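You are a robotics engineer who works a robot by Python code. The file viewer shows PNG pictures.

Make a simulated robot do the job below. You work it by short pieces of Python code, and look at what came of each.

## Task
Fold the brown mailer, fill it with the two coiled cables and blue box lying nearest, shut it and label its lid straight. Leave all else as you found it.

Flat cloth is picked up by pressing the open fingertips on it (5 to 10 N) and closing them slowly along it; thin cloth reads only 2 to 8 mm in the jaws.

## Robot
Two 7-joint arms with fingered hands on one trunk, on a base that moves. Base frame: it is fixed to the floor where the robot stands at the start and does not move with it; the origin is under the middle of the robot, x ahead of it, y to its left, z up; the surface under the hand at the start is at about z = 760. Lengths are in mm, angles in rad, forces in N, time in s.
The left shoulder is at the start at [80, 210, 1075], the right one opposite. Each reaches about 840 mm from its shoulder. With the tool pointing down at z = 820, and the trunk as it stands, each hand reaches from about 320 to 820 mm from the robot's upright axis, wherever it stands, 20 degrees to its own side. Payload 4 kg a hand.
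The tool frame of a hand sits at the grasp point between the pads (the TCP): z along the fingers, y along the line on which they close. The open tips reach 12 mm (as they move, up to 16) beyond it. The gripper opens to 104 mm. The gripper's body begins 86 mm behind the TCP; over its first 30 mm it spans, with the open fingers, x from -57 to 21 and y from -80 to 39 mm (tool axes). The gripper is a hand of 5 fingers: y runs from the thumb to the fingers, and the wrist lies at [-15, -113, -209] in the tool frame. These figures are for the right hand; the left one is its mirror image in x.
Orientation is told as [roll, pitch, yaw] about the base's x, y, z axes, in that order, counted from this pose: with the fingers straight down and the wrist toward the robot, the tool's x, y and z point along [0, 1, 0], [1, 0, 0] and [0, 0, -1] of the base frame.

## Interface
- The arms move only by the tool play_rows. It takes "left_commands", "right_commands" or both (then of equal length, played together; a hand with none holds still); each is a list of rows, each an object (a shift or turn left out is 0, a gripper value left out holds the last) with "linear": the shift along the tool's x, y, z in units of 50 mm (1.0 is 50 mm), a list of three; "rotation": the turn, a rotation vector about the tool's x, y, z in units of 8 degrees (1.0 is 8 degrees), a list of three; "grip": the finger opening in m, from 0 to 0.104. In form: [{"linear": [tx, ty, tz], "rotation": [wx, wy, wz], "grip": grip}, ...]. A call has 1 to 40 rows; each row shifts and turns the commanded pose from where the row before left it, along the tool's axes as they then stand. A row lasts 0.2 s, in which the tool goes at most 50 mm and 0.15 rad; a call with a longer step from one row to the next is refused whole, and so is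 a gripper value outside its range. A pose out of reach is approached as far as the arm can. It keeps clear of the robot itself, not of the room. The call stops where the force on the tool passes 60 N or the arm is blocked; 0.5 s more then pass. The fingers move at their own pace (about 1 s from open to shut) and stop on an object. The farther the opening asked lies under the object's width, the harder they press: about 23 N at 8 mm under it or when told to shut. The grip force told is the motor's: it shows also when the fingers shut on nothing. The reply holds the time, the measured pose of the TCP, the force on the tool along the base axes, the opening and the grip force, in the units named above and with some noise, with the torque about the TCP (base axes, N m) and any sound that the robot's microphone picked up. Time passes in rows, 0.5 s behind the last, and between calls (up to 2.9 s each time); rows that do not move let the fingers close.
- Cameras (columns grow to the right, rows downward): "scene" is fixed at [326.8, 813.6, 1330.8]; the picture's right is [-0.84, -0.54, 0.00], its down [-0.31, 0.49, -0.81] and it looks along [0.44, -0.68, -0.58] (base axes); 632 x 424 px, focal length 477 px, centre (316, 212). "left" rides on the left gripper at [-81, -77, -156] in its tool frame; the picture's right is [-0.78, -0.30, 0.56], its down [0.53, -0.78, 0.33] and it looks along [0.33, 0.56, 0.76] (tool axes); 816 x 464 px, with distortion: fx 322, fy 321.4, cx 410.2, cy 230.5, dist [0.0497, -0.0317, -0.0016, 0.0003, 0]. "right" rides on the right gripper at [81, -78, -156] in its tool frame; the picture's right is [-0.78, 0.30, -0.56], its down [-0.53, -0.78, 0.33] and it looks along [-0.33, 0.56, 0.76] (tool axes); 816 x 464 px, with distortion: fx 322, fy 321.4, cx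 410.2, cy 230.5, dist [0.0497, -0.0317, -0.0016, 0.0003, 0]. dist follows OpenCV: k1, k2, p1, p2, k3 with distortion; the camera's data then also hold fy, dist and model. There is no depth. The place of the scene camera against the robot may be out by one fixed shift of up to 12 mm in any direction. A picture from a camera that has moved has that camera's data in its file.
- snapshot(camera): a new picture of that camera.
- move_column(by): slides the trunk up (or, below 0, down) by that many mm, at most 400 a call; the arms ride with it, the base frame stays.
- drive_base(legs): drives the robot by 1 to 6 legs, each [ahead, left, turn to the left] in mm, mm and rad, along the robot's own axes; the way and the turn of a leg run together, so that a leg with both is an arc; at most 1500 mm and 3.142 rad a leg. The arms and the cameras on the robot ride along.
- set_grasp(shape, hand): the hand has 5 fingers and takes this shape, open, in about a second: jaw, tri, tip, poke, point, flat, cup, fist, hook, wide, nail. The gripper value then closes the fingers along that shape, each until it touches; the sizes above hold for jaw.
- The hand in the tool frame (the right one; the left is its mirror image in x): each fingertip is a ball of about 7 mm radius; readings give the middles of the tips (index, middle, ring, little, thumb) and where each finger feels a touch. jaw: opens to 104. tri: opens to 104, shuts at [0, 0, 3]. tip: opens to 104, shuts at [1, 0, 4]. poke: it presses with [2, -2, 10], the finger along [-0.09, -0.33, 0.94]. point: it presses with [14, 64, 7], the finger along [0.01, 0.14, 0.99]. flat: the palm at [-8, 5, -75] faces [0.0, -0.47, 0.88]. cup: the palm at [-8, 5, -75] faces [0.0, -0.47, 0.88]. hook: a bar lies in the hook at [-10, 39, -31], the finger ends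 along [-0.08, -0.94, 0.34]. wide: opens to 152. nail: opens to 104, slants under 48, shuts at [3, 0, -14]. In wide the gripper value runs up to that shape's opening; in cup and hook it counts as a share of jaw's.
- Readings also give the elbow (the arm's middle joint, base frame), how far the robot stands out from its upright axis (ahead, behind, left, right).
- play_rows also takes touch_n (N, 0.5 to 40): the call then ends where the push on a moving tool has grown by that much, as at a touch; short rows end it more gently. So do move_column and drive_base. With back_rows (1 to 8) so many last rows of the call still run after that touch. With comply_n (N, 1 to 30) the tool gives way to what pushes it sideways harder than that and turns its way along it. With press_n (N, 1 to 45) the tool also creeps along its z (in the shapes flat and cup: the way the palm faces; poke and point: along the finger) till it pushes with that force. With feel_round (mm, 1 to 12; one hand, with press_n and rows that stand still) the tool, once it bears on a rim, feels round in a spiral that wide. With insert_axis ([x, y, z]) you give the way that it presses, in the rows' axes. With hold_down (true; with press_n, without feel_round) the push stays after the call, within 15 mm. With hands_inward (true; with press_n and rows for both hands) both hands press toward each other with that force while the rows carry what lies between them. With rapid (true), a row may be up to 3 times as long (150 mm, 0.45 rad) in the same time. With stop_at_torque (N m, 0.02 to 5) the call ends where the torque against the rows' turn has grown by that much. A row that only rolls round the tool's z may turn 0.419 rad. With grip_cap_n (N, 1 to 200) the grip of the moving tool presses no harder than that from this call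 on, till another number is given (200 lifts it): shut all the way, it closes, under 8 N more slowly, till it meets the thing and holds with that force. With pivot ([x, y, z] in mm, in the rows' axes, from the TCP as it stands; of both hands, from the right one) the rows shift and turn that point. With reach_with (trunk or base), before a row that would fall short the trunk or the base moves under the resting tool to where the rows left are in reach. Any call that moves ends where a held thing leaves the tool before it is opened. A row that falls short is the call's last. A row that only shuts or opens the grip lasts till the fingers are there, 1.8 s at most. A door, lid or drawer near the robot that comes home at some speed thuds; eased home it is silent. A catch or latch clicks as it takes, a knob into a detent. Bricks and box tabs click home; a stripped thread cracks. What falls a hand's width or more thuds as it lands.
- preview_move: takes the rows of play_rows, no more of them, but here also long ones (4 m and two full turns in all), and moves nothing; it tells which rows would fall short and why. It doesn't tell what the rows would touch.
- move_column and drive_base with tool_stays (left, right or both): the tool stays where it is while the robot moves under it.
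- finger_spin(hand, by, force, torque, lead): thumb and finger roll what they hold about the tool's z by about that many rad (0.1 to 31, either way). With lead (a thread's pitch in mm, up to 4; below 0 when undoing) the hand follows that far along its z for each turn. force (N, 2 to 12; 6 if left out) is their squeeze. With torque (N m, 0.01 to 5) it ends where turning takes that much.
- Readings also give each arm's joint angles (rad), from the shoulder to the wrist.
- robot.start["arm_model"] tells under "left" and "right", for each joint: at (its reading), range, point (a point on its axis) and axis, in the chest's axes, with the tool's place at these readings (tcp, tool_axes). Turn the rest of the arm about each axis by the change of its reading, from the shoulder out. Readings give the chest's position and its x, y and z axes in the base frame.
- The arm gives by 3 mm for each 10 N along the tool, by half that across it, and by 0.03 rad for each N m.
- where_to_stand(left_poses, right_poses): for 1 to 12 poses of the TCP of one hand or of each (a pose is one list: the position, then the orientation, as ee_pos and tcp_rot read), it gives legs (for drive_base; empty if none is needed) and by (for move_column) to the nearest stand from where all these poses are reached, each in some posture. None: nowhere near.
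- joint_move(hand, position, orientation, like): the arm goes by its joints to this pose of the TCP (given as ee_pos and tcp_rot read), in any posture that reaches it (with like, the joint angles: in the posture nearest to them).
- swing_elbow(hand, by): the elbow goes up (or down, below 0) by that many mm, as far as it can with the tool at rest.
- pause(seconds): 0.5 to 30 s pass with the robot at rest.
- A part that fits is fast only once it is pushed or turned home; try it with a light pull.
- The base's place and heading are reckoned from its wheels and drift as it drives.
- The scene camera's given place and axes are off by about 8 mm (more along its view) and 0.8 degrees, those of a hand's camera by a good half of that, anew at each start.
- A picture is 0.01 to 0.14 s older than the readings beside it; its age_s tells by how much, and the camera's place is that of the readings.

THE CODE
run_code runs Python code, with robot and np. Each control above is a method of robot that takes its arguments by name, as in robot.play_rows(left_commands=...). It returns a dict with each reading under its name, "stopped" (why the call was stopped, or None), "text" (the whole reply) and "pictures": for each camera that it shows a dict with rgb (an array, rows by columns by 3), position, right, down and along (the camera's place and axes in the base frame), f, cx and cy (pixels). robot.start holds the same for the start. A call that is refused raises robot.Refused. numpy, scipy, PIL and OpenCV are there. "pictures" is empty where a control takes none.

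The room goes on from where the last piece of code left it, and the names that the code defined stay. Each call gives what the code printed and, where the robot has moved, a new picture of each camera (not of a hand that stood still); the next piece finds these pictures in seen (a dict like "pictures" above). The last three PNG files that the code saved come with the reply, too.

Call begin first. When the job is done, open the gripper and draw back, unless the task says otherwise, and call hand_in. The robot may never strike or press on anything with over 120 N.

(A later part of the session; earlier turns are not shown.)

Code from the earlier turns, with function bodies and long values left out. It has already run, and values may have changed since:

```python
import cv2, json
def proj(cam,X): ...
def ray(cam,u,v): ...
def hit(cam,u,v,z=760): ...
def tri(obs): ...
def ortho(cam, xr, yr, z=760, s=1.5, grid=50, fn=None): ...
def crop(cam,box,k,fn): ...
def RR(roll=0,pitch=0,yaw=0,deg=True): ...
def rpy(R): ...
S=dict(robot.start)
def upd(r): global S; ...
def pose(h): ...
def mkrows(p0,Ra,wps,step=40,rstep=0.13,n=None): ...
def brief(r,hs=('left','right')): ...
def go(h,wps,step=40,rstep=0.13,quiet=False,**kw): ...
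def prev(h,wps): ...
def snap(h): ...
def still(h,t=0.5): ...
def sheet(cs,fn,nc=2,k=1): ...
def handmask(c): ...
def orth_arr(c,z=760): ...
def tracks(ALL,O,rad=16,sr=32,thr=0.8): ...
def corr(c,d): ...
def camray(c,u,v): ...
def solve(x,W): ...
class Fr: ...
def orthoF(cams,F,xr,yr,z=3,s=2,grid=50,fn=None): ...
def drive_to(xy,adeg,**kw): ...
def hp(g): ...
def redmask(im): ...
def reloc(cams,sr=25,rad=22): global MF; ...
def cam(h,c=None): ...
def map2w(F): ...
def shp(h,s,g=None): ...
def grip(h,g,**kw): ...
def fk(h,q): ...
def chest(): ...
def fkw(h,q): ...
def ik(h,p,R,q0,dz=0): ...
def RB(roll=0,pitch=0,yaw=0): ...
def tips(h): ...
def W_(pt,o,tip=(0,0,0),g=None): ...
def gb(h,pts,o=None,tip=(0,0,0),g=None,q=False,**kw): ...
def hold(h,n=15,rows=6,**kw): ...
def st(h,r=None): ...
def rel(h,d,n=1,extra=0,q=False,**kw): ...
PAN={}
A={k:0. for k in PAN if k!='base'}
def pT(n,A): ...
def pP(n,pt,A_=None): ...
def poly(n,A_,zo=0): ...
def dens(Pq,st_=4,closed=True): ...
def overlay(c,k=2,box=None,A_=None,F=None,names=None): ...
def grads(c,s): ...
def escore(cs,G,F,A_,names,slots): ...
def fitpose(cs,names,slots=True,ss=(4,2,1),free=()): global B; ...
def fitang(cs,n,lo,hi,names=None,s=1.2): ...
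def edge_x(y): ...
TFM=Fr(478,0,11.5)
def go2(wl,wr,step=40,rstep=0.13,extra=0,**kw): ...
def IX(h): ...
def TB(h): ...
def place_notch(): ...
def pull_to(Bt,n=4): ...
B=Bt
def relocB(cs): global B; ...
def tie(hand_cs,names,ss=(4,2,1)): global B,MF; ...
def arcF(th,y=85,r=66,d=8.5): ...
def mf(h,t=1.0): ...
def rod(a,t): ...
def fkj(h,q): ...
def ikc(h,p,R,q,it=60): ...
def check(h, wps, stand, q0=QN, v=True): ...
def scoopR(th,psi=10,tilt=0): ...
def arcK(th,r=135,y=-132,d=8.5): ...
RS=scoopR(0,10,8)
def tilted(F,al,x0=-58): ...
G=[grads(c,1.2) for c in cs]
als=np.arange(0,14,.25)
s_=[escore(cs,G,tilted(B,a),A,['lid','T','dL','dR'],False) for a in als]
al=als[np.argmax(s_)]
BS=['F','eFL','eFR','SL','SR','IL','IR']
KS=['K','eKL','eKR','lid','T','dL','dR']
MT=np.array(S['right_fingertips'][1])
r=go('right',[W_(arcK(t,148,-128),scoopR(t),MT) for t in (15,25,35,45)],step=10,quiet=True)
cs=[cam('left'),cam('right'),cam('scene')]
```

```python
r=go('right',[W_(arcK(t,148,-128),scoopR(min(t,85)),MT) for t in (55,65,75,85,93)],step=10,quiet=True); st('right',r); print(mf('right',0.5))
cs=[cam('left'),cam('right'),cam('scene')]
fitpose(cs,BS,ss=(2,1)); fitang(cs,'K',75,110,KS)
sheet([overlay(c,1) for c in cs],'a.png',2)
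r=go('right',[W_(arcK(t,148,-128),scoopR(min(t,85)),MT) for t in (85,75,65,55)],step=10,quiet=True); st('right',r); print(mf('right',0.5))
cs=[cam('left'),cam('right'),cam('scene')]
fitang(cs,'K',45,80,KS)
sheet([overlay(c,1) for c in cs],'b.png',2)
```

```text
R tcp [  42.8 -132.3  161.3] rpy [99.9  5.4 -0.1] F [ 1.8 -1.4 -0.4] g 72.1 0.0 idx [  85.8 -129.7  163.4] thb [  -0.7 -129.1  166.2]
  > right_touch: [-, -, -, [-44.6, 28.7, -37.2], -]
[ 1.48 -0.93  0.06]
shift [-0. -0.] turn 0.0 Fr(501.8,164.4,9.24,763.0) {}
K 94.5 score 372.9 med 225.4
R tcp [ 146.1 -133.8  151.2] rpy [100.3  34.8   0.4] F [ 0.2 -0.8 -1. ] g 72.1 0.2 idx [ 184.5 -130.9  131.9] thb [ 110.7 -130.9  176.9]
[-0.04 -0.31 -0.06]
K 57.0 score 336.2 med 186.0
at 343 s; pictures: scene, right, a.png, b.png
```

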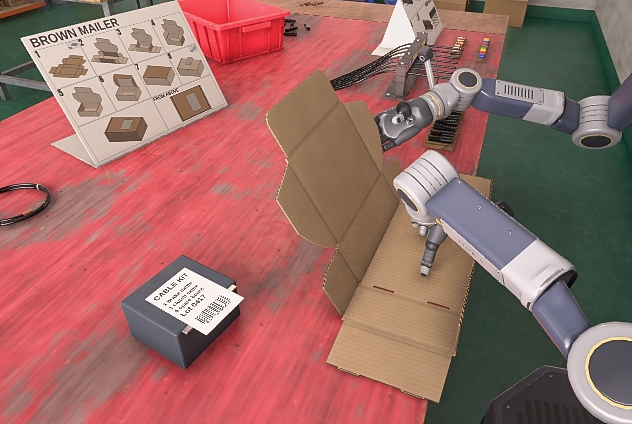

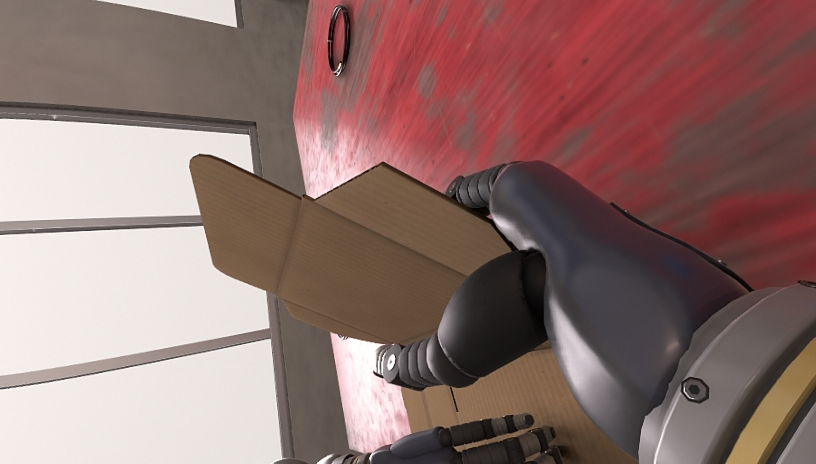

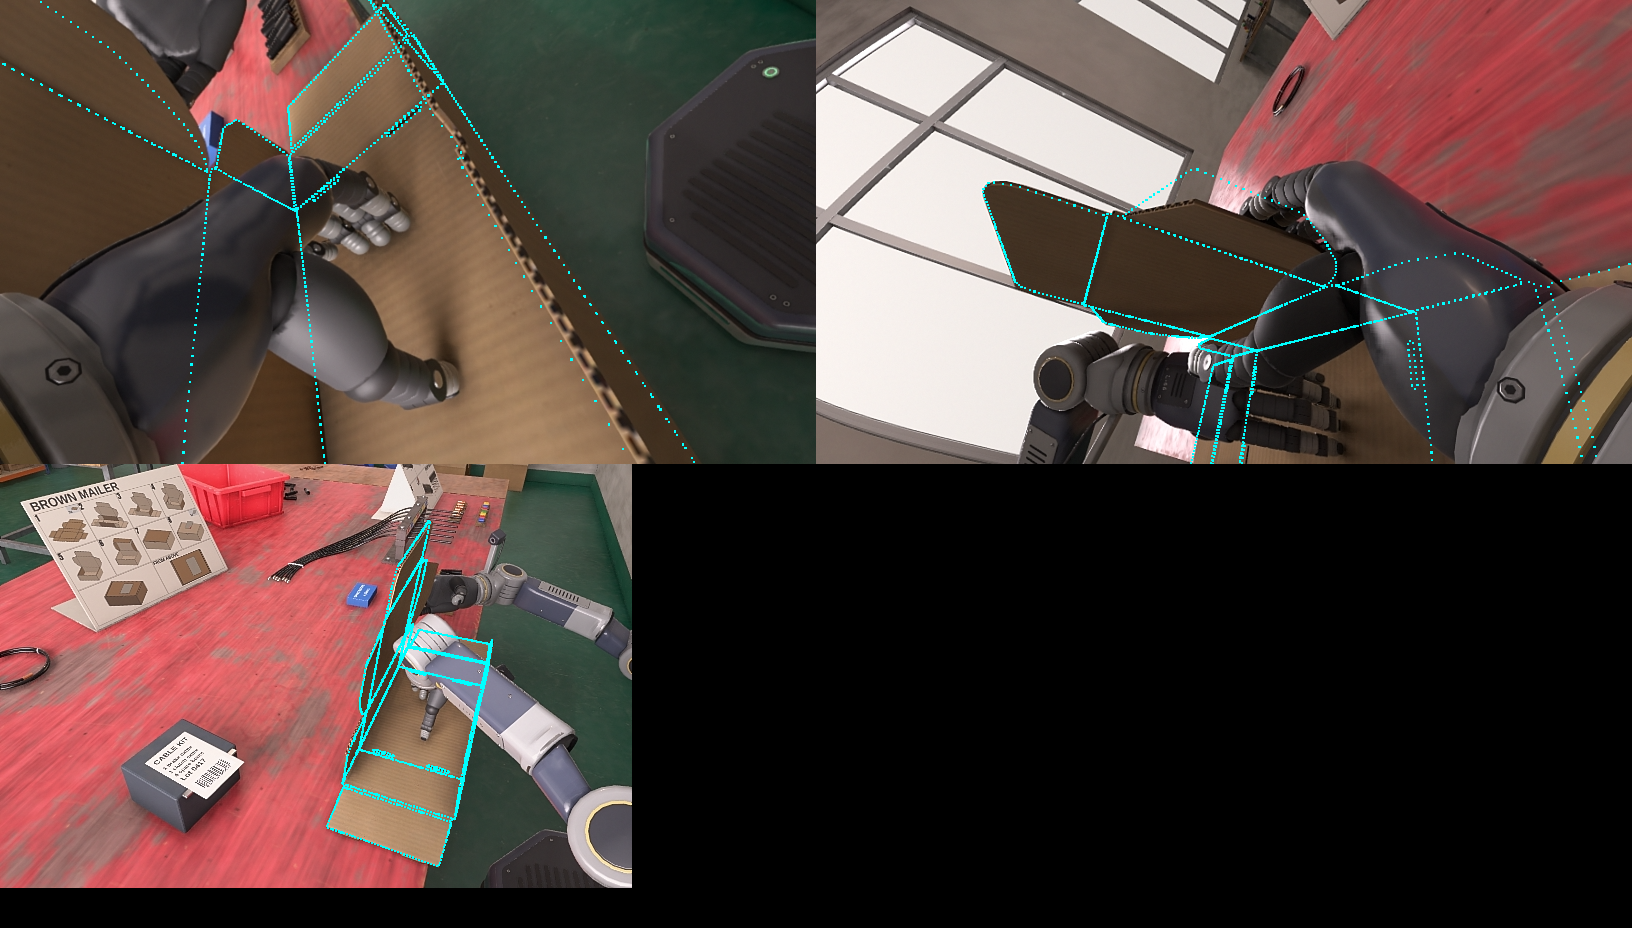

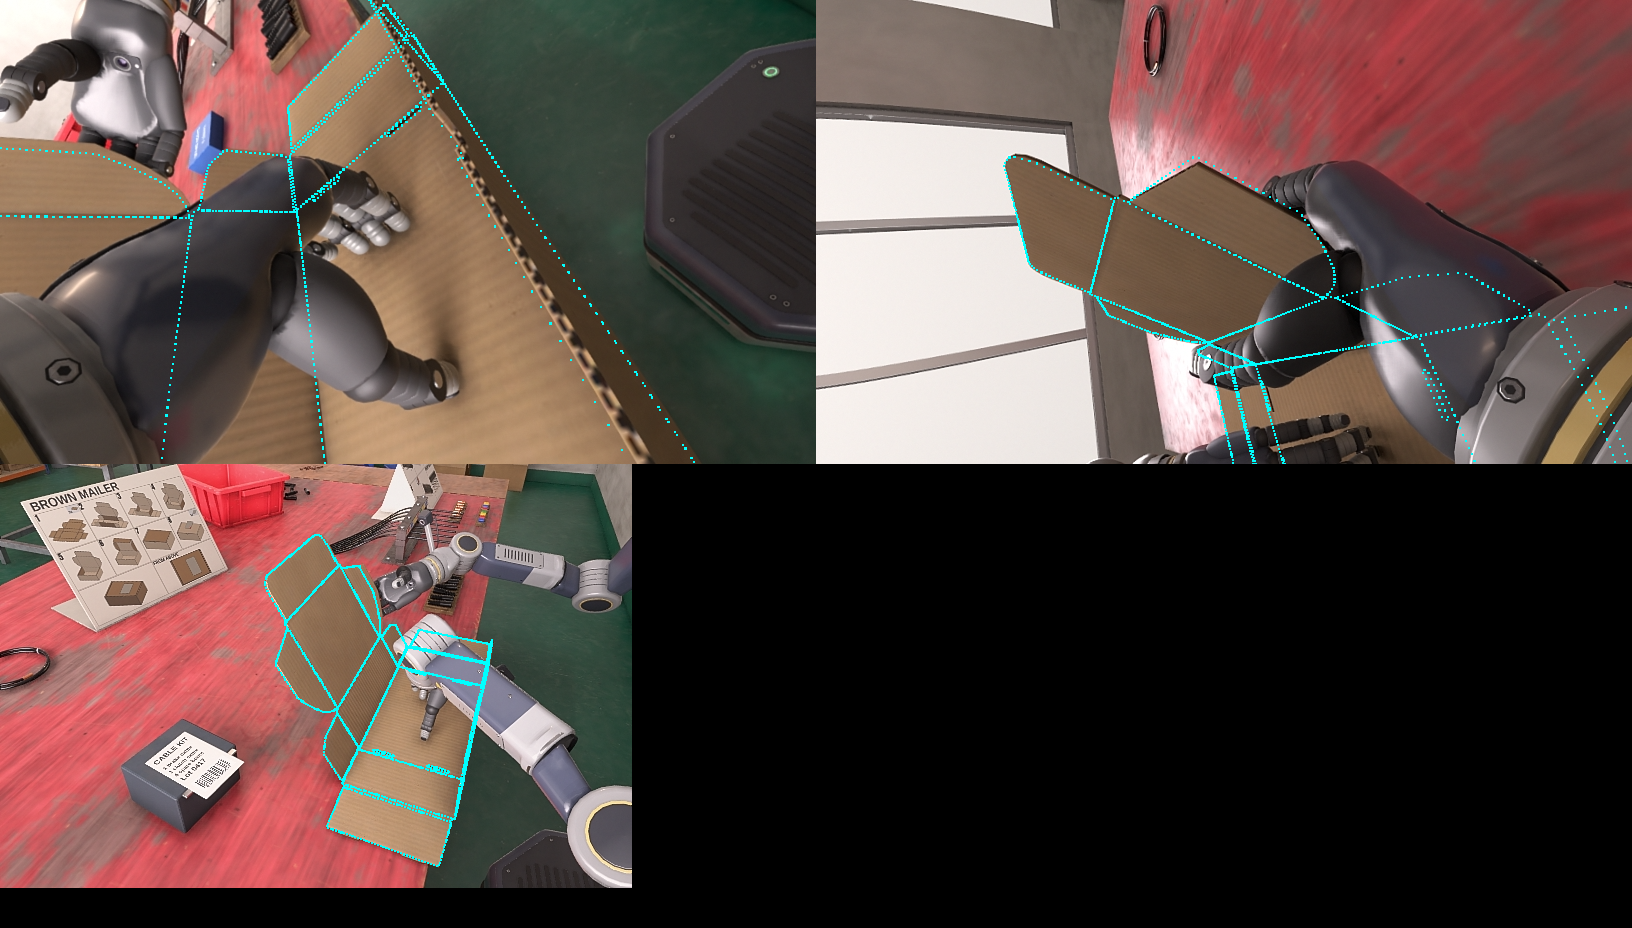

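```python
r=go('right',[W_(arcK(48,160,-125),scoopR(48,-10),MT)],step=10,rstep=0.08,quiet=True); st('right',r)
rel('left',[0,0,110],4,q=True); grip('left',104)
ML=np.array(S['left_fingertips'][1])
wp=[W_([-60,20,130],(0,0,-50)),W_([-33,-5,115],(0,0,-12),ML),W_([-33,-5,40],(0,0,-12),ML)]
prev('left',wp)
r=go('left',wp,quiet=True); st('left',r)
gb('left',[-33,-5,2],(0,0,-12),ML,touch_n=3,step=4); print(tips('left').round(),S['left_joint angles'])
```

```text
R tcp [ 171.5 -128.7  151.3] rpy [80.1 42.  -0.2] F [-0.4 -0.2 -0.6] g 72.1 0.1 idx [ 206.5 -124.2  126.4] thb [ 138.9 -125.3  180.4]
every row is in reach
left fingertips at the last pose, as now bent (base frame): [[469.0, 137.0, 806.0], [470.0, 154.0, 805.0], [470.0, 170.0, 808.0], [469.0, 186.0, 828.0], [351.0, 148.0, 806.0]]
L tcp [-93.3  -2.   45.4] rpy [ -0.3  -0.3 -12.5] F [ 0.8 -0.3  0.2] g 98.2 0.1 idx [-37.3 -19.3  42.2] thb [-151.3   10.    43.4]
L tcp [-93.8  -4.8  11.6] rpy [  0.3   0.1 -11.9] F [ 0.1 -0.2  0.2] g 98.2 0.0 idx [-37.7 -21.4   8. ] thb [-151.9    6.6   10. ]
  STOPPED: stopped in row 10 (left hand): the force on the tool changed by as much as was asked; the 
[[ -38.  -21.    8.]
 [ -33.   -6.    7.]
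 [ -30.   10.   11.]
 [ -29.   25.   31.]
 [-152.    7.   10.]] [0.538, 0.805, -1.688, 2.042, 0.265, -1.487, 1.025]
at 358 s; pictures: scene, right, left
```

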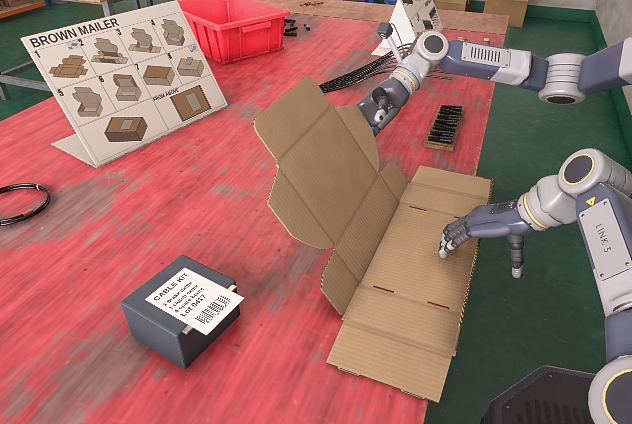

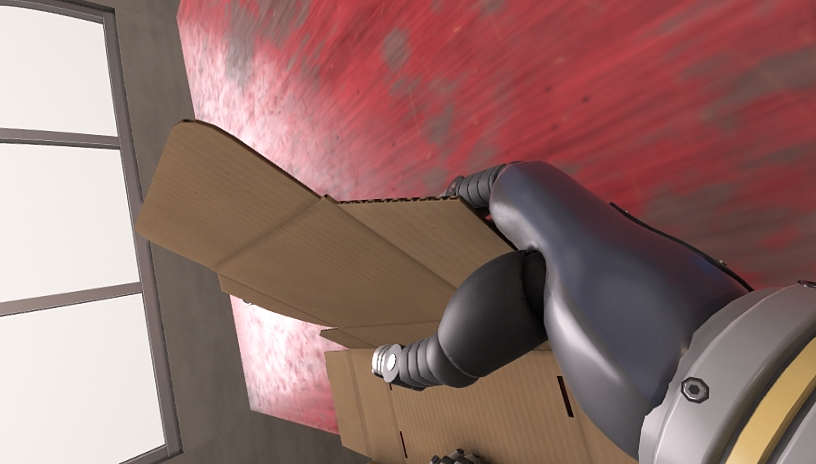

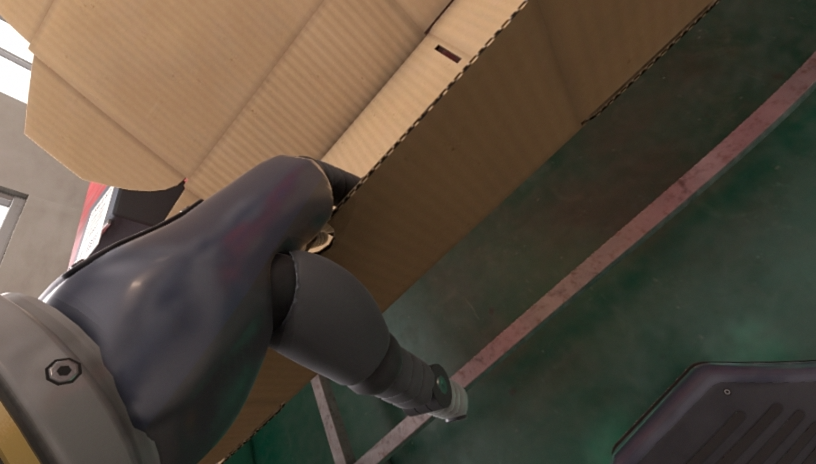

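```python
hold('left',22)
def kpose(t): return W_(arcK(t,160,-125),scoopR(min(t,85+(t-85)*0.6),-10-max(0,t-90)*0.15),MT)
r=go('right',[kpose(t) for t in (56,66,76,86,96,106,114)],step=10,quiet=True); st('right',r); print(mf('right',0.5),S['left_force'],S['right_joint angles'],B.l(S['right_elbow']))
cs=[cam('left'),cam('right'),cam('scene')]
fitpose(cs,BS,ss=(2,1)); fitang(cs,'K',100,130,['K','eKL','eKR'])
fitang(cs,'lid',-10,15,['lid','T','dL'])
sheet([overlay(c,1) for c in cs],'a.png',2)
```

```text
L tcp [-93.1  -5.2   8.2] rpy [  0.5  -2.9 -11.9] F [-7.3  2.1 22.1] g 96.7 0.1 idx [-36.8 -21.9   7.6] thb [-151.     6.2    3.5]
  > left_mean force: [-4.19, 0.52, 15.88]
  > left_still pressing with: 22
  > left_touch: [-, [9.0, 59.8, 11.0], -, -, -]
R tcp [ -18.5 -127.1  151.7] rpy [ 76.1 -12.4  -0.1] F [0.9 0.1 1.4] g 71.3 0.0 idx [  22.1 -122.2  165.3] thb [ -61.1 -123.8  141.8]
  > right_touch: [-, -, [-29.0, 37.2, 1.2], [-45.9, 26.5, -46.1], -]
[ 0.57 -0.39  0.73] [-4.4, 0.5, 22.0] [1.864, 0.852, -2.011, 2.0, 2.215, -0.401, -0.227] [-396.68130991 -486.52876698  150.7       ]
shift [ 0.2 -0.8] turn 0.01 Fr(502.1,163.7,9.25,763.0) {}
K 107.0 score 155.2 med 112.4
lid 11.5 score 202.1 med 123.0
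at 367 s; pictures: scene, right, left, a.png
```

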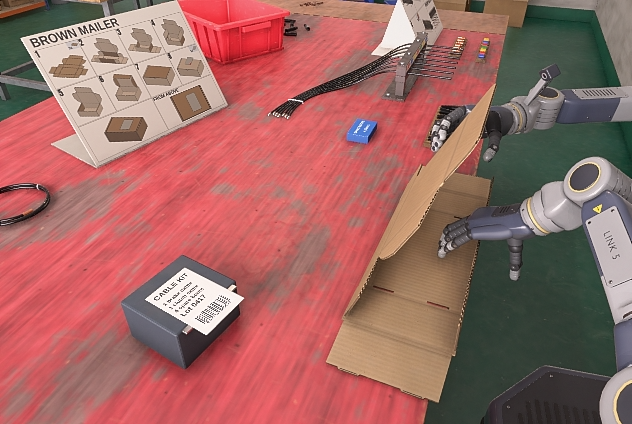

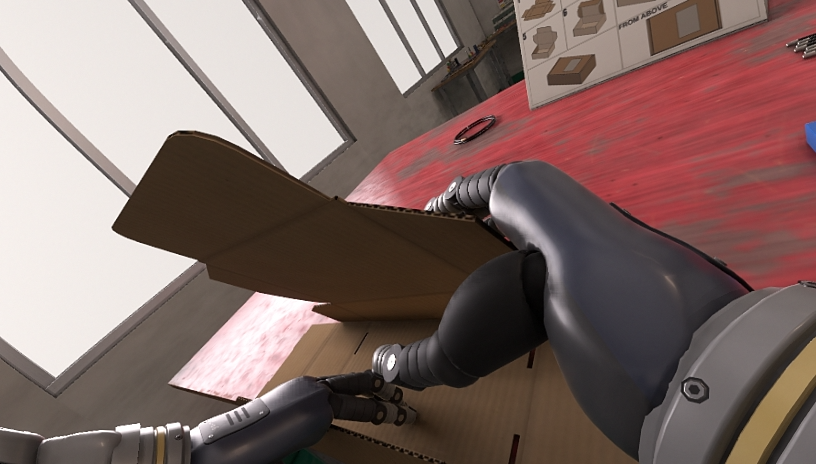

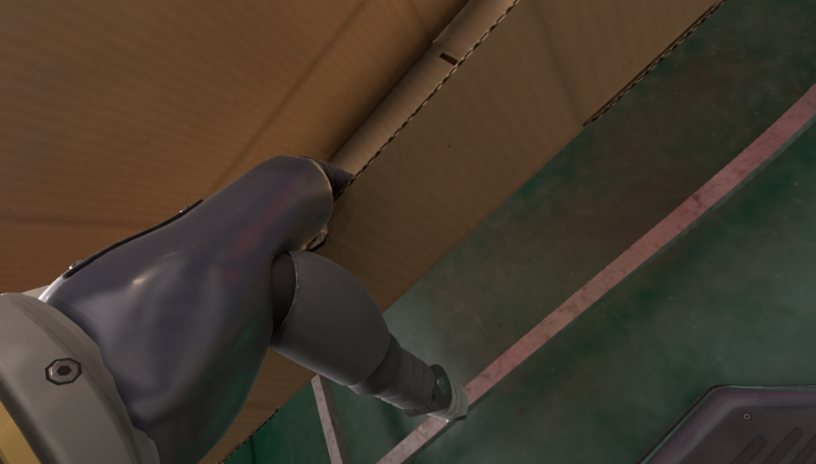

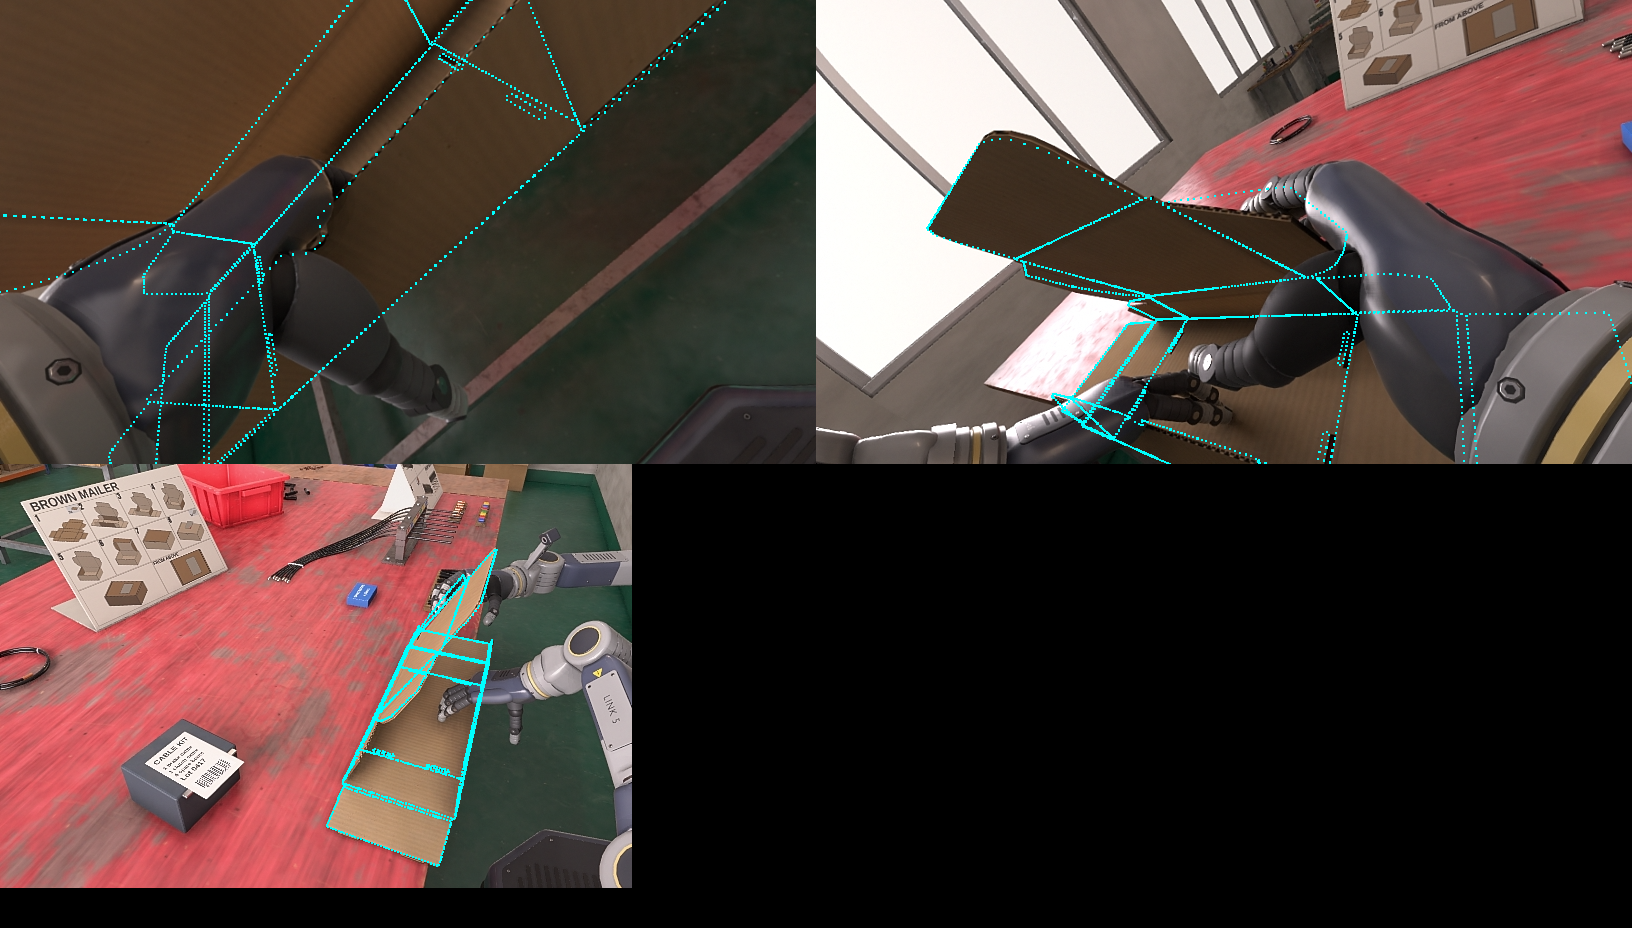

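```python
r=go('right',[kpose(t) for t in (104,94,84,74,64)],step=12,quiet=True); st('right',r)
rel('right',[0,-90,0],4)
cs=[cam('left'),cam('right'),cam('scene')]
fitang(cs,'K',55,90,['K','eKL','eKR'])
fitang(cs,'lid',-10,15,['lid','T','dL'])
fitang(cs,'dR',-10,25)
sheet([overlay(c,1) for c in cs],'a.png',2)
```

```text
R tcp [ 127.7 -127.2  168.7] rpy [80.3 26.   0.5] F [ 0.6 -0.3  0.5] g 71.3 0.0 idx [ 168.1 -122.2  154.4] thb [  88.3 -124.3  187.6]
R tcp [ 126.8 -216.4  169. ] rpy [80.3 25.9  0.5] F [-0.1 -0.3 -1.1] g 71.3 0.1 idx [ 167.2 -211.4  154.8] thb [  87.3 -213.5  187.9]
K 77.0 score 137.1 med 117.6
lid -3.0 score 215.3 med 69.5
dR 0.0 score 37.9 med 25.5
at 372 s; pictures: scene, right, a.png
```

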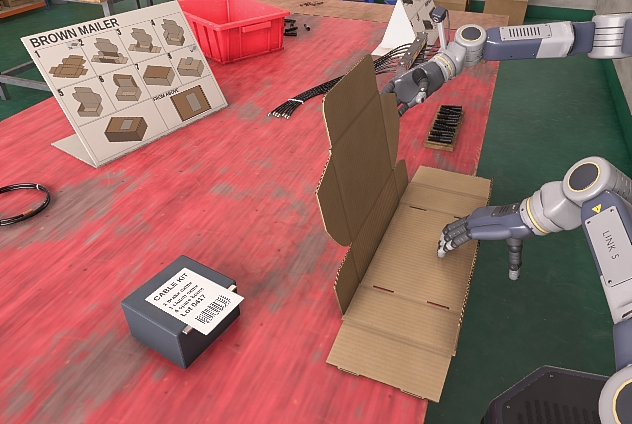

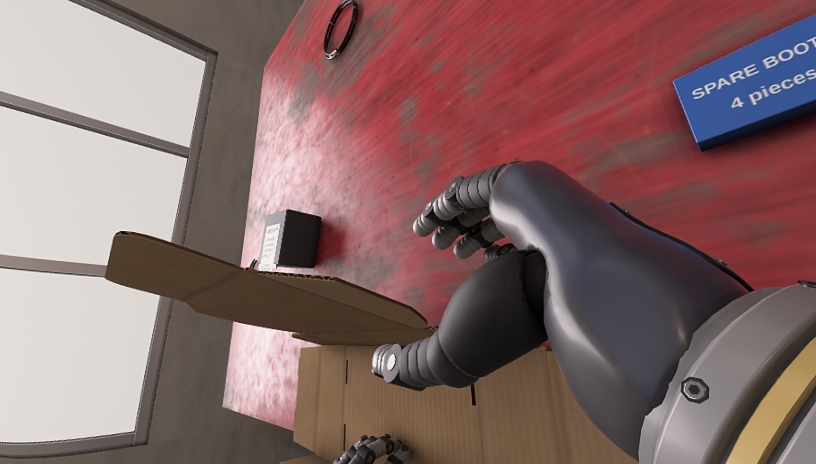

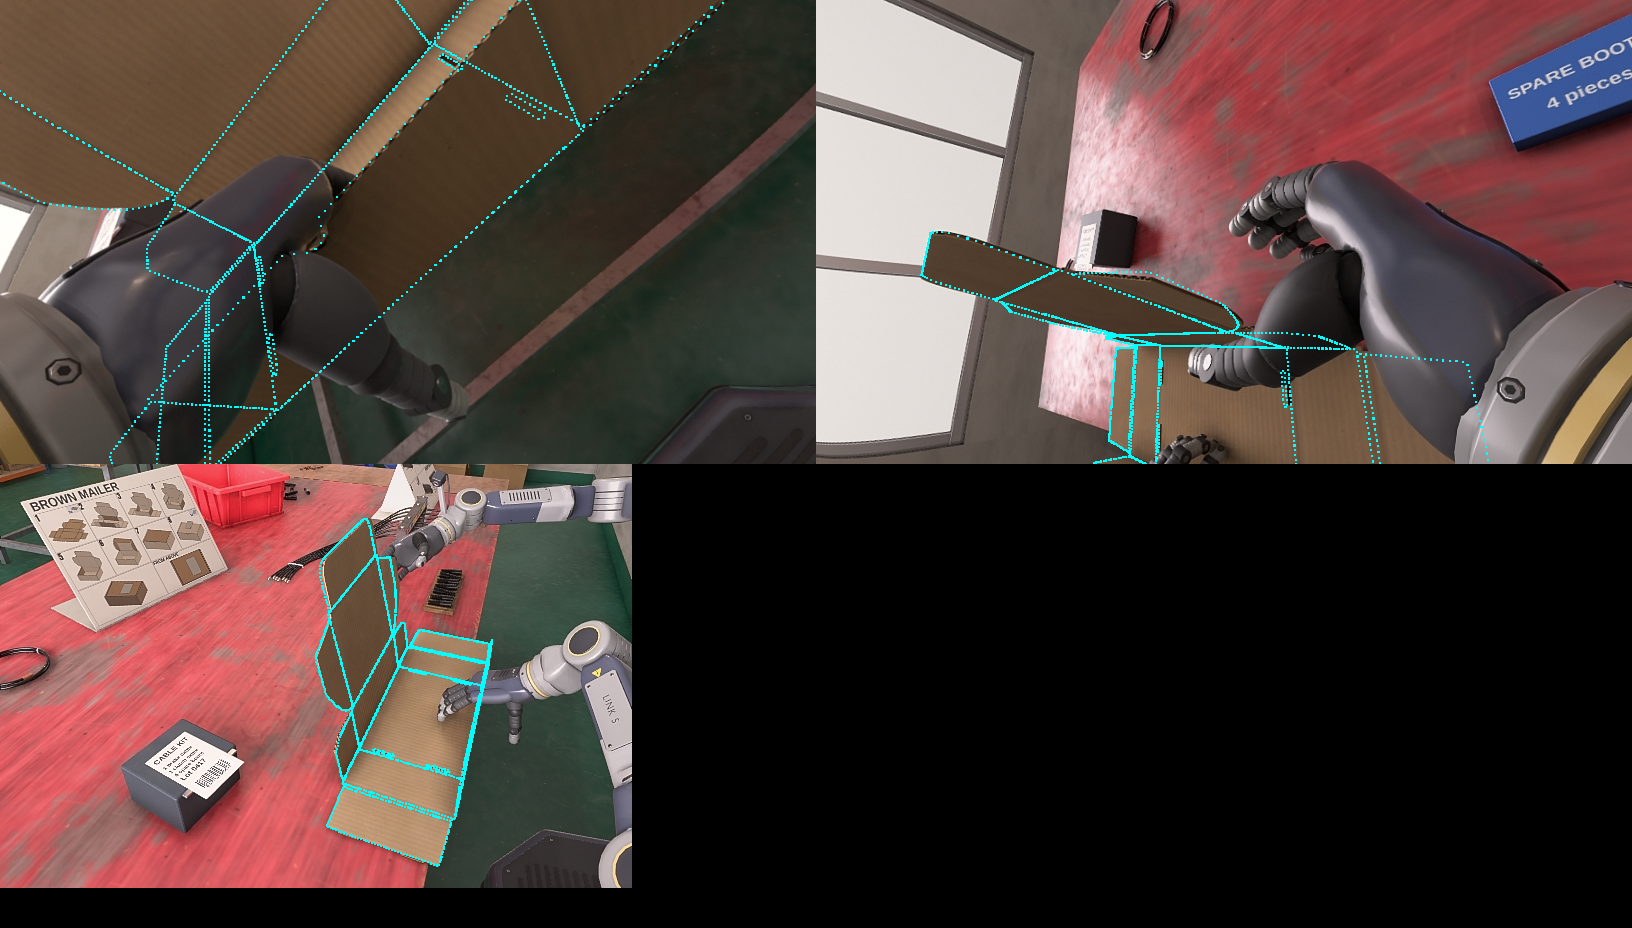

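```python
shp('right','point')
def seg(a,b,r,n=4): return [(np.array(a,float)+(np.array(b,float)-np.array(a,float))*t,r) for t in np.linspace(0,1,n)]
MCP=[(11,36,-86),(-10,37,-88),(-29,33,-85),(-46,24,-82)]
def spheres(h,ft=None):
    ft=np.array(S[h+'_fingertips'] if ft is None else ft,float)
    if h=='left': ft=ft*[-1,1,1]
    out={}
    for i,nm in enumerate(('idx','mid','ring','lit')):
        m=np.array(MCP[i],float);t=ft[i]; L=np.array([46,28,22.])*(0.85 if i==3 else 1); d=np.linalg.norm(t-m)
        bs=np.linspace(0,1.9,60); ends=[np.array([L[0]+L[1]*np.cos(b)+L[2]*np.cos(1.8*b),L[1]*np.sin(b)+L[2]*np.sin(1.8*b)]) for b in bs]
        k=int(np.argmin([abs(np.linalg.norm(e)-d) for e in ends])); b=bs[k]; a0=np.arctan2(ends[k][1],ends[k][0])
        u=(t-m)/d; w=np.cross([1,0,0],u); w/=np.linalg.norm(w)
        dr=lambda a:u*np.cos(a-a0)+w*np.sin(a-a0)
        pip=m+L[0]*dr(0);dip=pip+L[1]*dr(b)
        out[nm]=seg(m,pip,9)+seg(pip,dip,8,3)[1:]+seg(dip,t,7.2,3)[1:-1]; out[nm+'T']=[(t,7)]
    t=ft[4]; cm=np.array([5,-42,-112.]); mc=np.array([6,-38+0.3*(t[1]+8),-62.]); ip=np.array([t[0]*.7+2,min(t[1]-10,(t[1]+mc[1])/2-8) if t[2]<-8 else (t[1]*.6+mc[1]*.4)-4,min(t[2]-6,-20)])
    out['thb']=seg(cm,mc,16)+seg(mc,ip,10,3)[1:]+seg(ip,t,8,3)[1:-1]; out['thbT']=[(t,7)]
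    out['palm']=sum([seg((x_,y_,-90),(x_*.6-6,-45,-135),16,5) for x_,y_ in((8,28),(-15,30),(-42,18))],[])
    out['wrist']=seg((-15,-72,-155),(-15,-113,-209),42,3)+[(np.array([-15,-113,-209.]),52)]
    out['cam']=seg((81,-78,-156),(88,-90,-172),22,2)+seg((20,-85,-170),(81,-85,-168),8,3)
    if h=='left': out={k:[(p*[-1,1,1],r) for p,r in v] for k,v in out.items()}
    return out
from matplotlib.path import Path as MPath
```

```text
right point None [[14.8, 66.1, -0.5], [-8.9, -8.1, -51.3], [-25.0, -9.2, -58.7], [-36.8, -9.3, -63.3], [18.7, 32.1, -27.3]] 0.0
Traceback (most recent call last):
  File "code49", line 24, in <module>
    from matplotlib.path import Path as MPath
ModuleNotFoundError: No module named 'matplotlib'
at 374 s; pictures: scene, right
```

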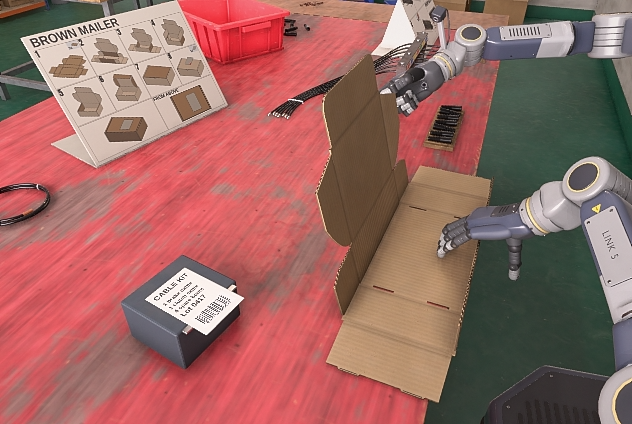

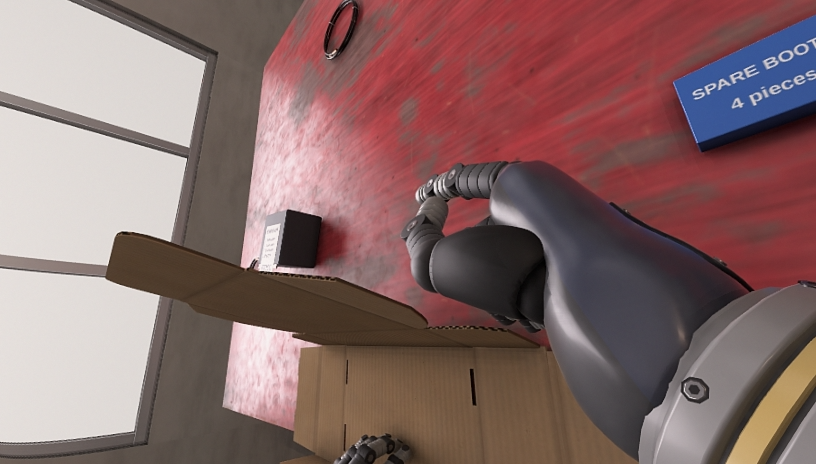

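```python
def pdist(n,A_,pts):
    R,t=pT(n,A_); l=(pts-t)@R; cnt=np.array(PAN[n][3],np.float32)
    d2=np.array([max(0,-cv2.pointPolygonTest(cnt,(float(a),float(b)),True)) for a,b in l[:,:2]])
    return np.hypot(d2,l[:,2])-1.5
def world_sph(h,w,ft=None):
    sp=spheres(h,ft); nm=[k for k,v in sp.items() for _ in v]; P_=np.array([p for v in sp.values() for p,r in v]); r_=np.array([r for v in sp.values() for p,r in v])
    return nm,B.l(P_@w[1].T+w[0]),r_
def clear(h,w,A_=None,ft=None,lim=8,other=True,ft2=None,w2=None):
    A_=A if A_ is None else {**A,**A_}
    nm,P_,r_=world_sph(h,w,ft); res={}
    for n in PAN:
        d=pdist(n,A_,P_)-r_
        for k,v in zip(nm,d):
            if v<lim: res[k+'-'+n]=min(res.get(k+'-'+n,99),int(round(v)))
    tl=map2w(TFM).l(B.w(P_)); d=np.hypot(np.maximum(0,-tl[:,0]),np.maximum(tl[:,2],0))-r_
    for k,v in zip(nm,d):
        if v<lim: res[k+'-table']=min(res.get(k+'-table',99),int(round(v)))
    if other:
        h2='left' if h=='right' else 'right'; n2,P2,r2=world_sph(h2,pose(h2) if w2 is None else w2,ft2)
        D_=np.linalg.norm(P_[:,None]-P2[None],axis=-1)-r_[:,None]-r2[None]; i,j=np.unravel_index(D_.argmin(),D_.shape)
        if D_.min()<25: res['OTHER %s-%s'%(nm[i],n2[j])]=int(D_.min())
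    return res
def stand(): 
    c=B.l(S['chest position']); return (c[0],c[1],np.degrees(S['robot x, y, heading'][2])-B.a,S['chest position'][2])
A['K']=74;A['lid']=0;A['dR']=3
IR_=np.array([14.,62,1.5])
def leanR(lean,yaw=90,pitch=0): return B.R@rod([0,1,0],np.radians(lean))@RR(0,pitch,yaw)
def kp2(t): return W_(arcK(t,67,-112),leanR(max(0,108-t),85,-10),IR_)
for t in (68,74,90,105,120,134):
    print(t,clear('right',kp2(t),{'K':max(t,74)}),clear('left',pose('left'),{'K':t},other=False,lim=15))
check('right',[kp2(t) for t in (68,90,134)],stand());
```

```text
68 {} {'idx-base': 9, 'idxT-base': -2, 'mid-base': 10, 'midT-base': -1, 'ring-base': 11, 'ringT-base': 1, 'idx-F': 13, 'lit-F': 11, 'palm-F': 6, 'idx-table': 12, 'idxT-table': 1, 'mid-table': 13, 'midT-table': 2, 'ring-table': 14, 'ringT-table': 4}
74 {'idx-K': 4, 'idxT-K': 1, 'idx-lid': 4, 'idxT-lid': 6, 'idx-dR': 7, 'thbT-dR': 2} {'idx-base': 9, 'idxT-base': -2, 'mid-base': 10, 'midT-base': -1, 'ring-base': 11, 'ringT-base': 1, 'idx-F': 13, 'lit-F': 11, 'palm-F': 6, 'idx-table': 12, 'idxT-table': 1, 'mid-table': 13, 'midT-table': 2, 'ring-table': 14, 'ringT-table': 4}
90 {'idx-K': 4, 'idxT-K': 0, 'idx-lid': 4, 'idxT-lid': 5, 'idx-dR': 7, 'thbT-dR': 2} {'idx-base': 9, 'idxT-base': -2, 'mid-base': 10, 'midT-base': -1, 'ring-base': 11, 'ringT-base': 1, 'idx-F': 13, 'lit-F': 11, 'palm-F': 6, 'idx-table': 12, 'idxT-table': 1, 'mid-table': 13, 'midT-table': 2, 'ring-table': 14, 'ringT-table': 4}
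105 {'idx-K': 4, 'idxT-K': 0, 'idx-lid': 4, 'idxT-lid': 5, 'idx-dR': 7, 'thbT-dR': 1} {'idx-base': 9, 'idxT-base': -2, 'mid-base': 10, 'midT-base': -1, 'ring-base': 11, 'ringT-base': 1, 'idx-F': 13, 'lit-F': 11, 'palm-F': 6, 'idx-table': 12, 'idxT-table': 1, 'mid-table': 13, 'midT-table': 2, 'ring-table': 14, 'ringT-table': 4}
120 {'idx-K': 6, 'idxT-K': 0, 'idx-lid': 6, 'idxT-lid': 5, 'thbT-dR': 6} {'idx-base': 9, 'idxT-base': -2, 'mid-base': 10, 'midT-base': -1, 'ring-base': 11, 'ringT-base': 1, 'idx-F': 13, 'lit-F': 11, 'palm-F': 6, 'idx-table': 12, 'idxT-table': 1, 'mid-table': 13, 'midT-table': 2, 'ring-table': 14, 'ringT-table': 4}
134 {'idxT-K': 0, 'idxT-lid': 6} {'idx-base': 9, 'idxT-base': -2, 'mid-base': 10, 'midT-base': -1, 'ring-base': 11, 'ringT-base': 1, 'idx-F': 13, 'lit-F': 11, 'palm-F': 6, 'idx-table': 12, 'idxT-table': 1, 'mid-table': 13, 'midT-table': 2, 'ring-table': 14, 'ringT-table': 4}
  err 103 margin 0.00 [ 0.17  1.42 -0.83  0.03  1.6  -1.88 -1.43] elbow [ -57. -271.  285.]
  err 0 margin 0.46 [ 0.72  1.16 -1.18  0.88  1.85 -1.54 -1.1 ] elbow [-128. -416.  216.]
  err 0 margin 0.70 [ 1.05  1.   -1.3   1.43  1.67 -1.31 -1.09] elbow [-206. -463.  176.]
at 374 s; pictures: none, as the robot has not moved
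```

```python
def kp2(t,y=-112): return W_(arcK(t,67,y),leanR(max(0,min(18,108-t)),85,-15),IR_)
wp=[W_([150,-260,110],leanR(18,85,-15),IR_),kp2(58,-240),kp2(58)]
for w in wp: print(clear('right',w))
for t in (68,74,90):
    print(t,clear('right',kp2(t),{'K':max(t,74)}))
check('right',wp+[kp2(t) for t in (74,90,134)],stand());
r=prev('right',wp+[kp2(t) for t in (74,90,110,134)])
```

```text
{}
{}
{}
68 {'idx-K': 7, 'idxT-K': 7, 'idx-lid': 7, 'thb-eKR': 2, 'thbT-eKR': 6, 'idx-dR': 8, 'thbT-dR': 4, 'palm-dR': 5}
74 {'idx-K': 1, 'idxT-K': 0, 'idx-lid': 0, 'idxT-lid': 5, 'thb-eKR': 1, 'thbT-eKR': 4, 'idx-dR': 1, 'thbT-dR': -1, 'palm-dR': -2}
90 {'idx-K': 4, 'idxT-K': 0, 'idx-lid': 4, 'idxT-lid': 5, 'thb-eKR': 3, 'thbT-eKR': 7, 'idx-dR': 6, 'thbT-dR': 2}
  err 73 margin 0.00 [ 0.49  1.5  -0.81  0.03  1.58 -1.89 -1.74] elbow [ -72. -364.  309.]
  err 0 margin 0.17 [ 0.63  1.26 -0.9   0.21  1.69 -1.8  -1.59] elbow [-105. -397.  239.]
  err 0 margin 0.43 [ 0.59  1.14 -1.02  0.6   1.81 -1.58 -1.27] elbow [-112. -382.  209.]
  err 0 margin 0.46 [ 0.67  1.13 -1.1   0.75  1.86 -1.55 -1.19] elbow [-125. -403.  207.]
  err 0 margin 0.49 [ 0.75  1.11 -1.16  0.89  1.89 -1.52 -1.14] elbow [-138. -420.  203.]
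  err 0 margin 0.69 [ 1.07  0.92 -1.26  1.4   1.7  -1.32 -1.18] elbow [-218. -455.  157.]
right hand would fall short: row 13, 15 (row 13: joint 4 at its end (1 is at the shoulder); short by 6.0 mm and 0.07 rad; another posture of the arm reaches the last pose; with reach_with the robot looks for a place from which the rows are in reach)
right fingertips at the last pose, as now bent (base frame): [[563.0, 60.0, 819.0], [592.0, -21.0, 857.0], [608.0, -24.0, 861.0], [620.0, -24.0, 865.0], [561.0, 22.0, 837.0]]
at 374 s; pictures: scene
```

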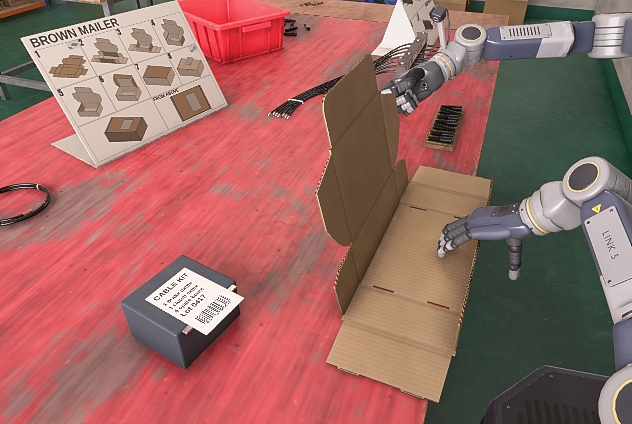

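```python
wp=[W_([120,-235,140],leanR(0,75,-20),IR_),W_(arcK(58,67,-200),leanR(8,80,-15),IR_),W_(arcK(58,67,-160),leanR(16,85,-15),IR_),kp2(60)]
for w in wp: print(clear('right',w))
r=prev('right',wp+[kp2(t) for t in (74,90,110,134)])
if 'every row' in r['text']:
    r=go('right',wp,quiet=True,step=25); st('right',r)
    r=go('right',[kp2(t) for t in (74,85,95,108,120)],quiet=True,step=6); st('right',r); print(mf('right',0.5),S['left_force'])
    cs=[cam('left'),cam('right'),cam('scene')]
    fitpose(cs,BS,ss=(2,1)); A['lid']=2; fitang(cs,'K',100,130,KS)
    fitang(cs,'lid',-10,15,['lid','T','dL'])
    sheet([overlay(c,1) for c in cs],'a.png',2)
```

```text
{}
{}
{}
{}
every row is in reach
right fingertips at the last pose, as now bent (base frame): [[563.0, 60.0, 819.0], [592.0, -21.0, 857.0], [608.0, -23.0, 861.0], [620.0, -24.0, 865.0], [562.0, 22.0, 837.0]]
R tcp [ 129.7 -173.    37.3] rpy [ 18.3 -12.5  80.7] F [ 0.6 -0.4  0.1] g 0.0 0.1 idx [ 126.4 -111.5   55.3] thb [ 124.5 -148.4   74. ]
R tcp [  67.1 -174.2   48.3] rpy [  0.2 -15.2  84.5] F [ 3.1 -0.9  0. ] g 96.0 0.0 idx [  59.1 -112.8   64.9] thb [  51.1 -149.8   81.9]
  > right_touch: [[18.0, 61.0, 1.4], -, -, -, -]
[ 2.82 -0.54 -0.02] [-2.8, 0.2, 21.9]
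shift [ 0.4 -1.9] turn 0.19 Fr(502.8,161.8,9.44,763.0) {}
K 104.5 score 363.6 med 247.9
lid 0.0 score 164.4 med 105.4
at 383 s; pictures: scene, right, a.png
```

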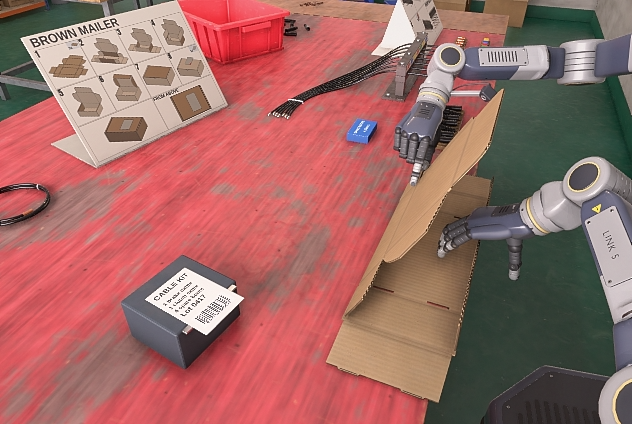

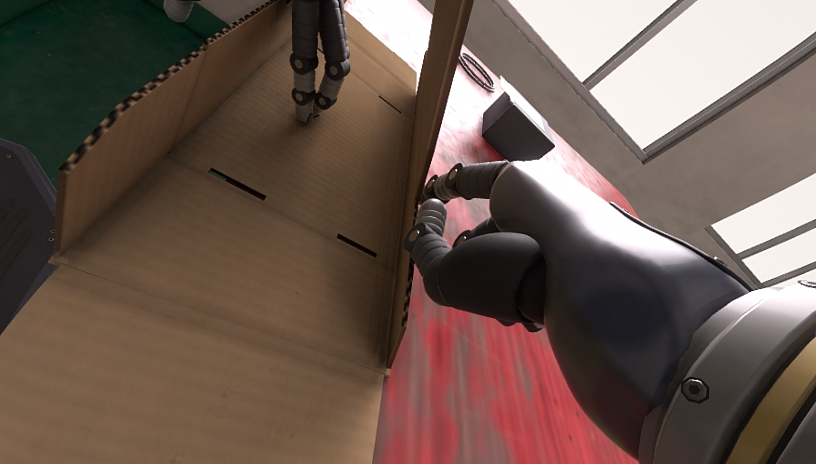

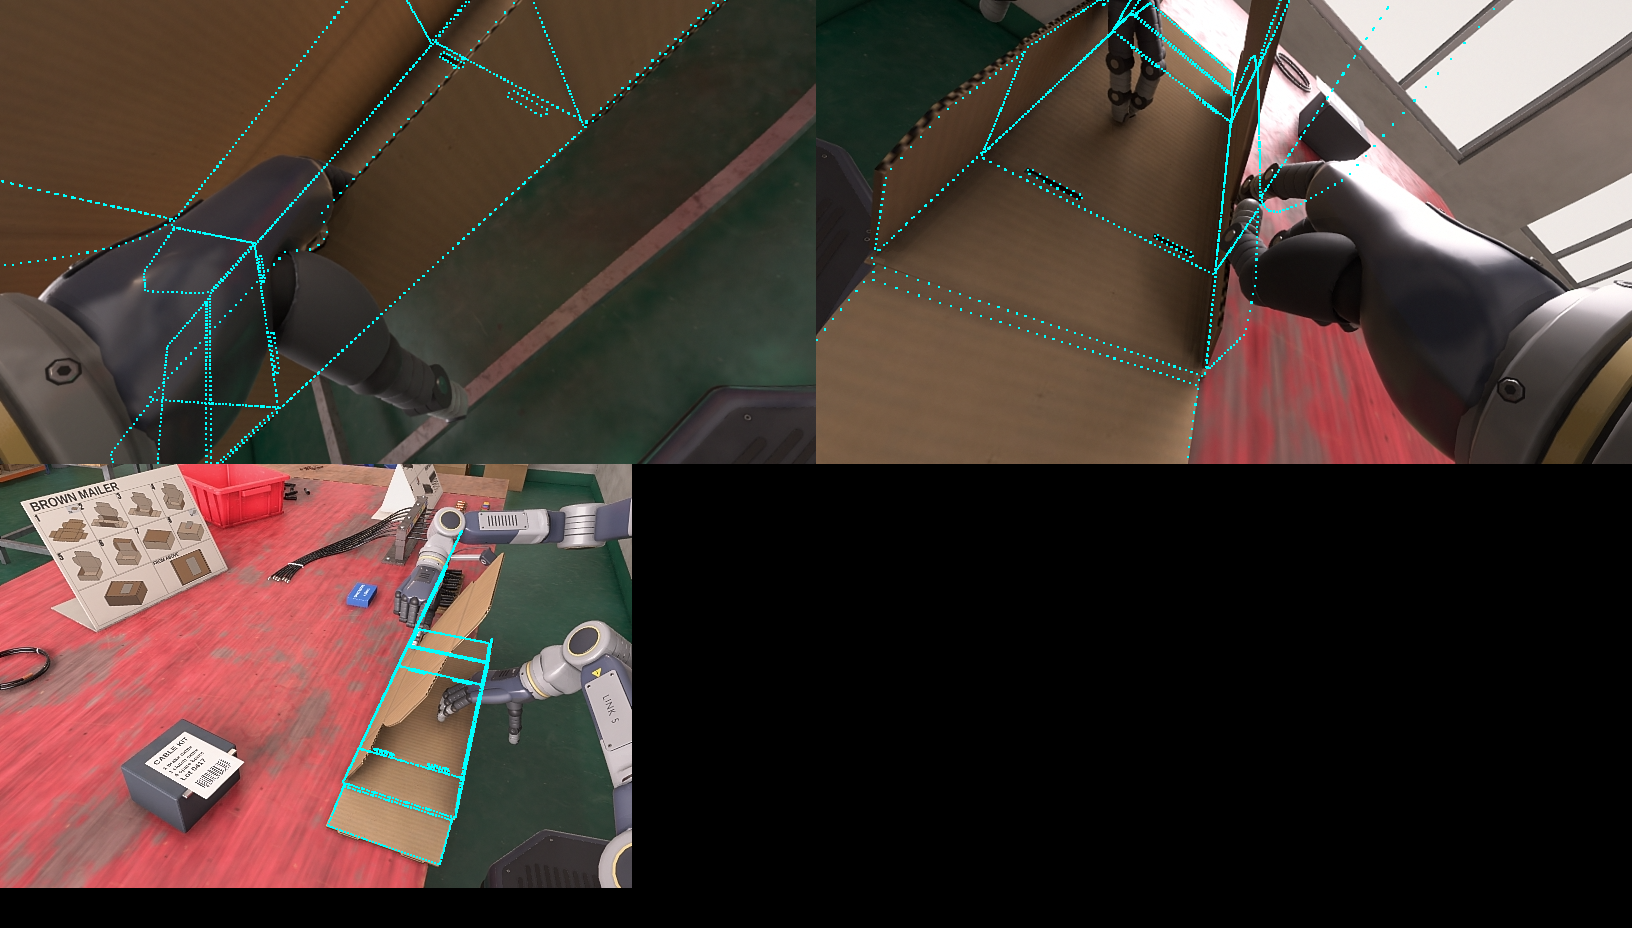

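```python
A['lid']=2; fitang(cs[1:],'K',110,130,KS)
r=go('right',[kp2(t) for t in (127,135)],quiet=True,step=4); st('right',r); print(mf('right',0.5),S['left_force'])
cs=[cam('left'),cam('right'),cam('scene')]
A['lid']=2; fitang(cs[1:],'K',122,145,KS)
sheet([overlay(c,1) for c in cs],'a.png',2)
r=go('right',[kp2(t) for t in (125,115,105,95,85,76)],quiet=True,step=6); st('right',r); print(mf('right',0.5),S['left_force'])
cs=[cam('left'),cam('right'),cam('scene')]
A['lid']=0; fitang(cs[1:],'K',80,100,KS)
sheet([overlay(c,1) for c in cs],'b.png',2)
```

```text
K 117.0 score 338.0 med 215.5
R tcp [  50.  -173.    39.6] rpy [  0.2 -15.3  84.8] F [ 3.2 -0.6  2. ] g 0.2 0.1 idx [  41.7 -111.6   56.9] thb [  33.9 -148.7   73.2]
  > right_touch: [[18.2, 64.1, 3.7], -, -, -, -]
[ 3.01 -0.34  0.98] [-2.4, 0.7, 22.5]
K 132.0 score 381.6 med 202.2
R tcp [ 113.5 -172.1   47.1] rpy [ 18.1 -12.6  81. ] F [ 0.7  0.3 -0.2] g 0.2 0.0 idx [ 110.1 -110.6   65.7] thb [ 108.1 -147.6   83.9]
[-0.11  0.14 -0.12] [-2.7, -0.3, 23.2]
K 96.0 score 343.2 med 198.7
at 388 s; pictures: scene, right, a.png, b.png
```

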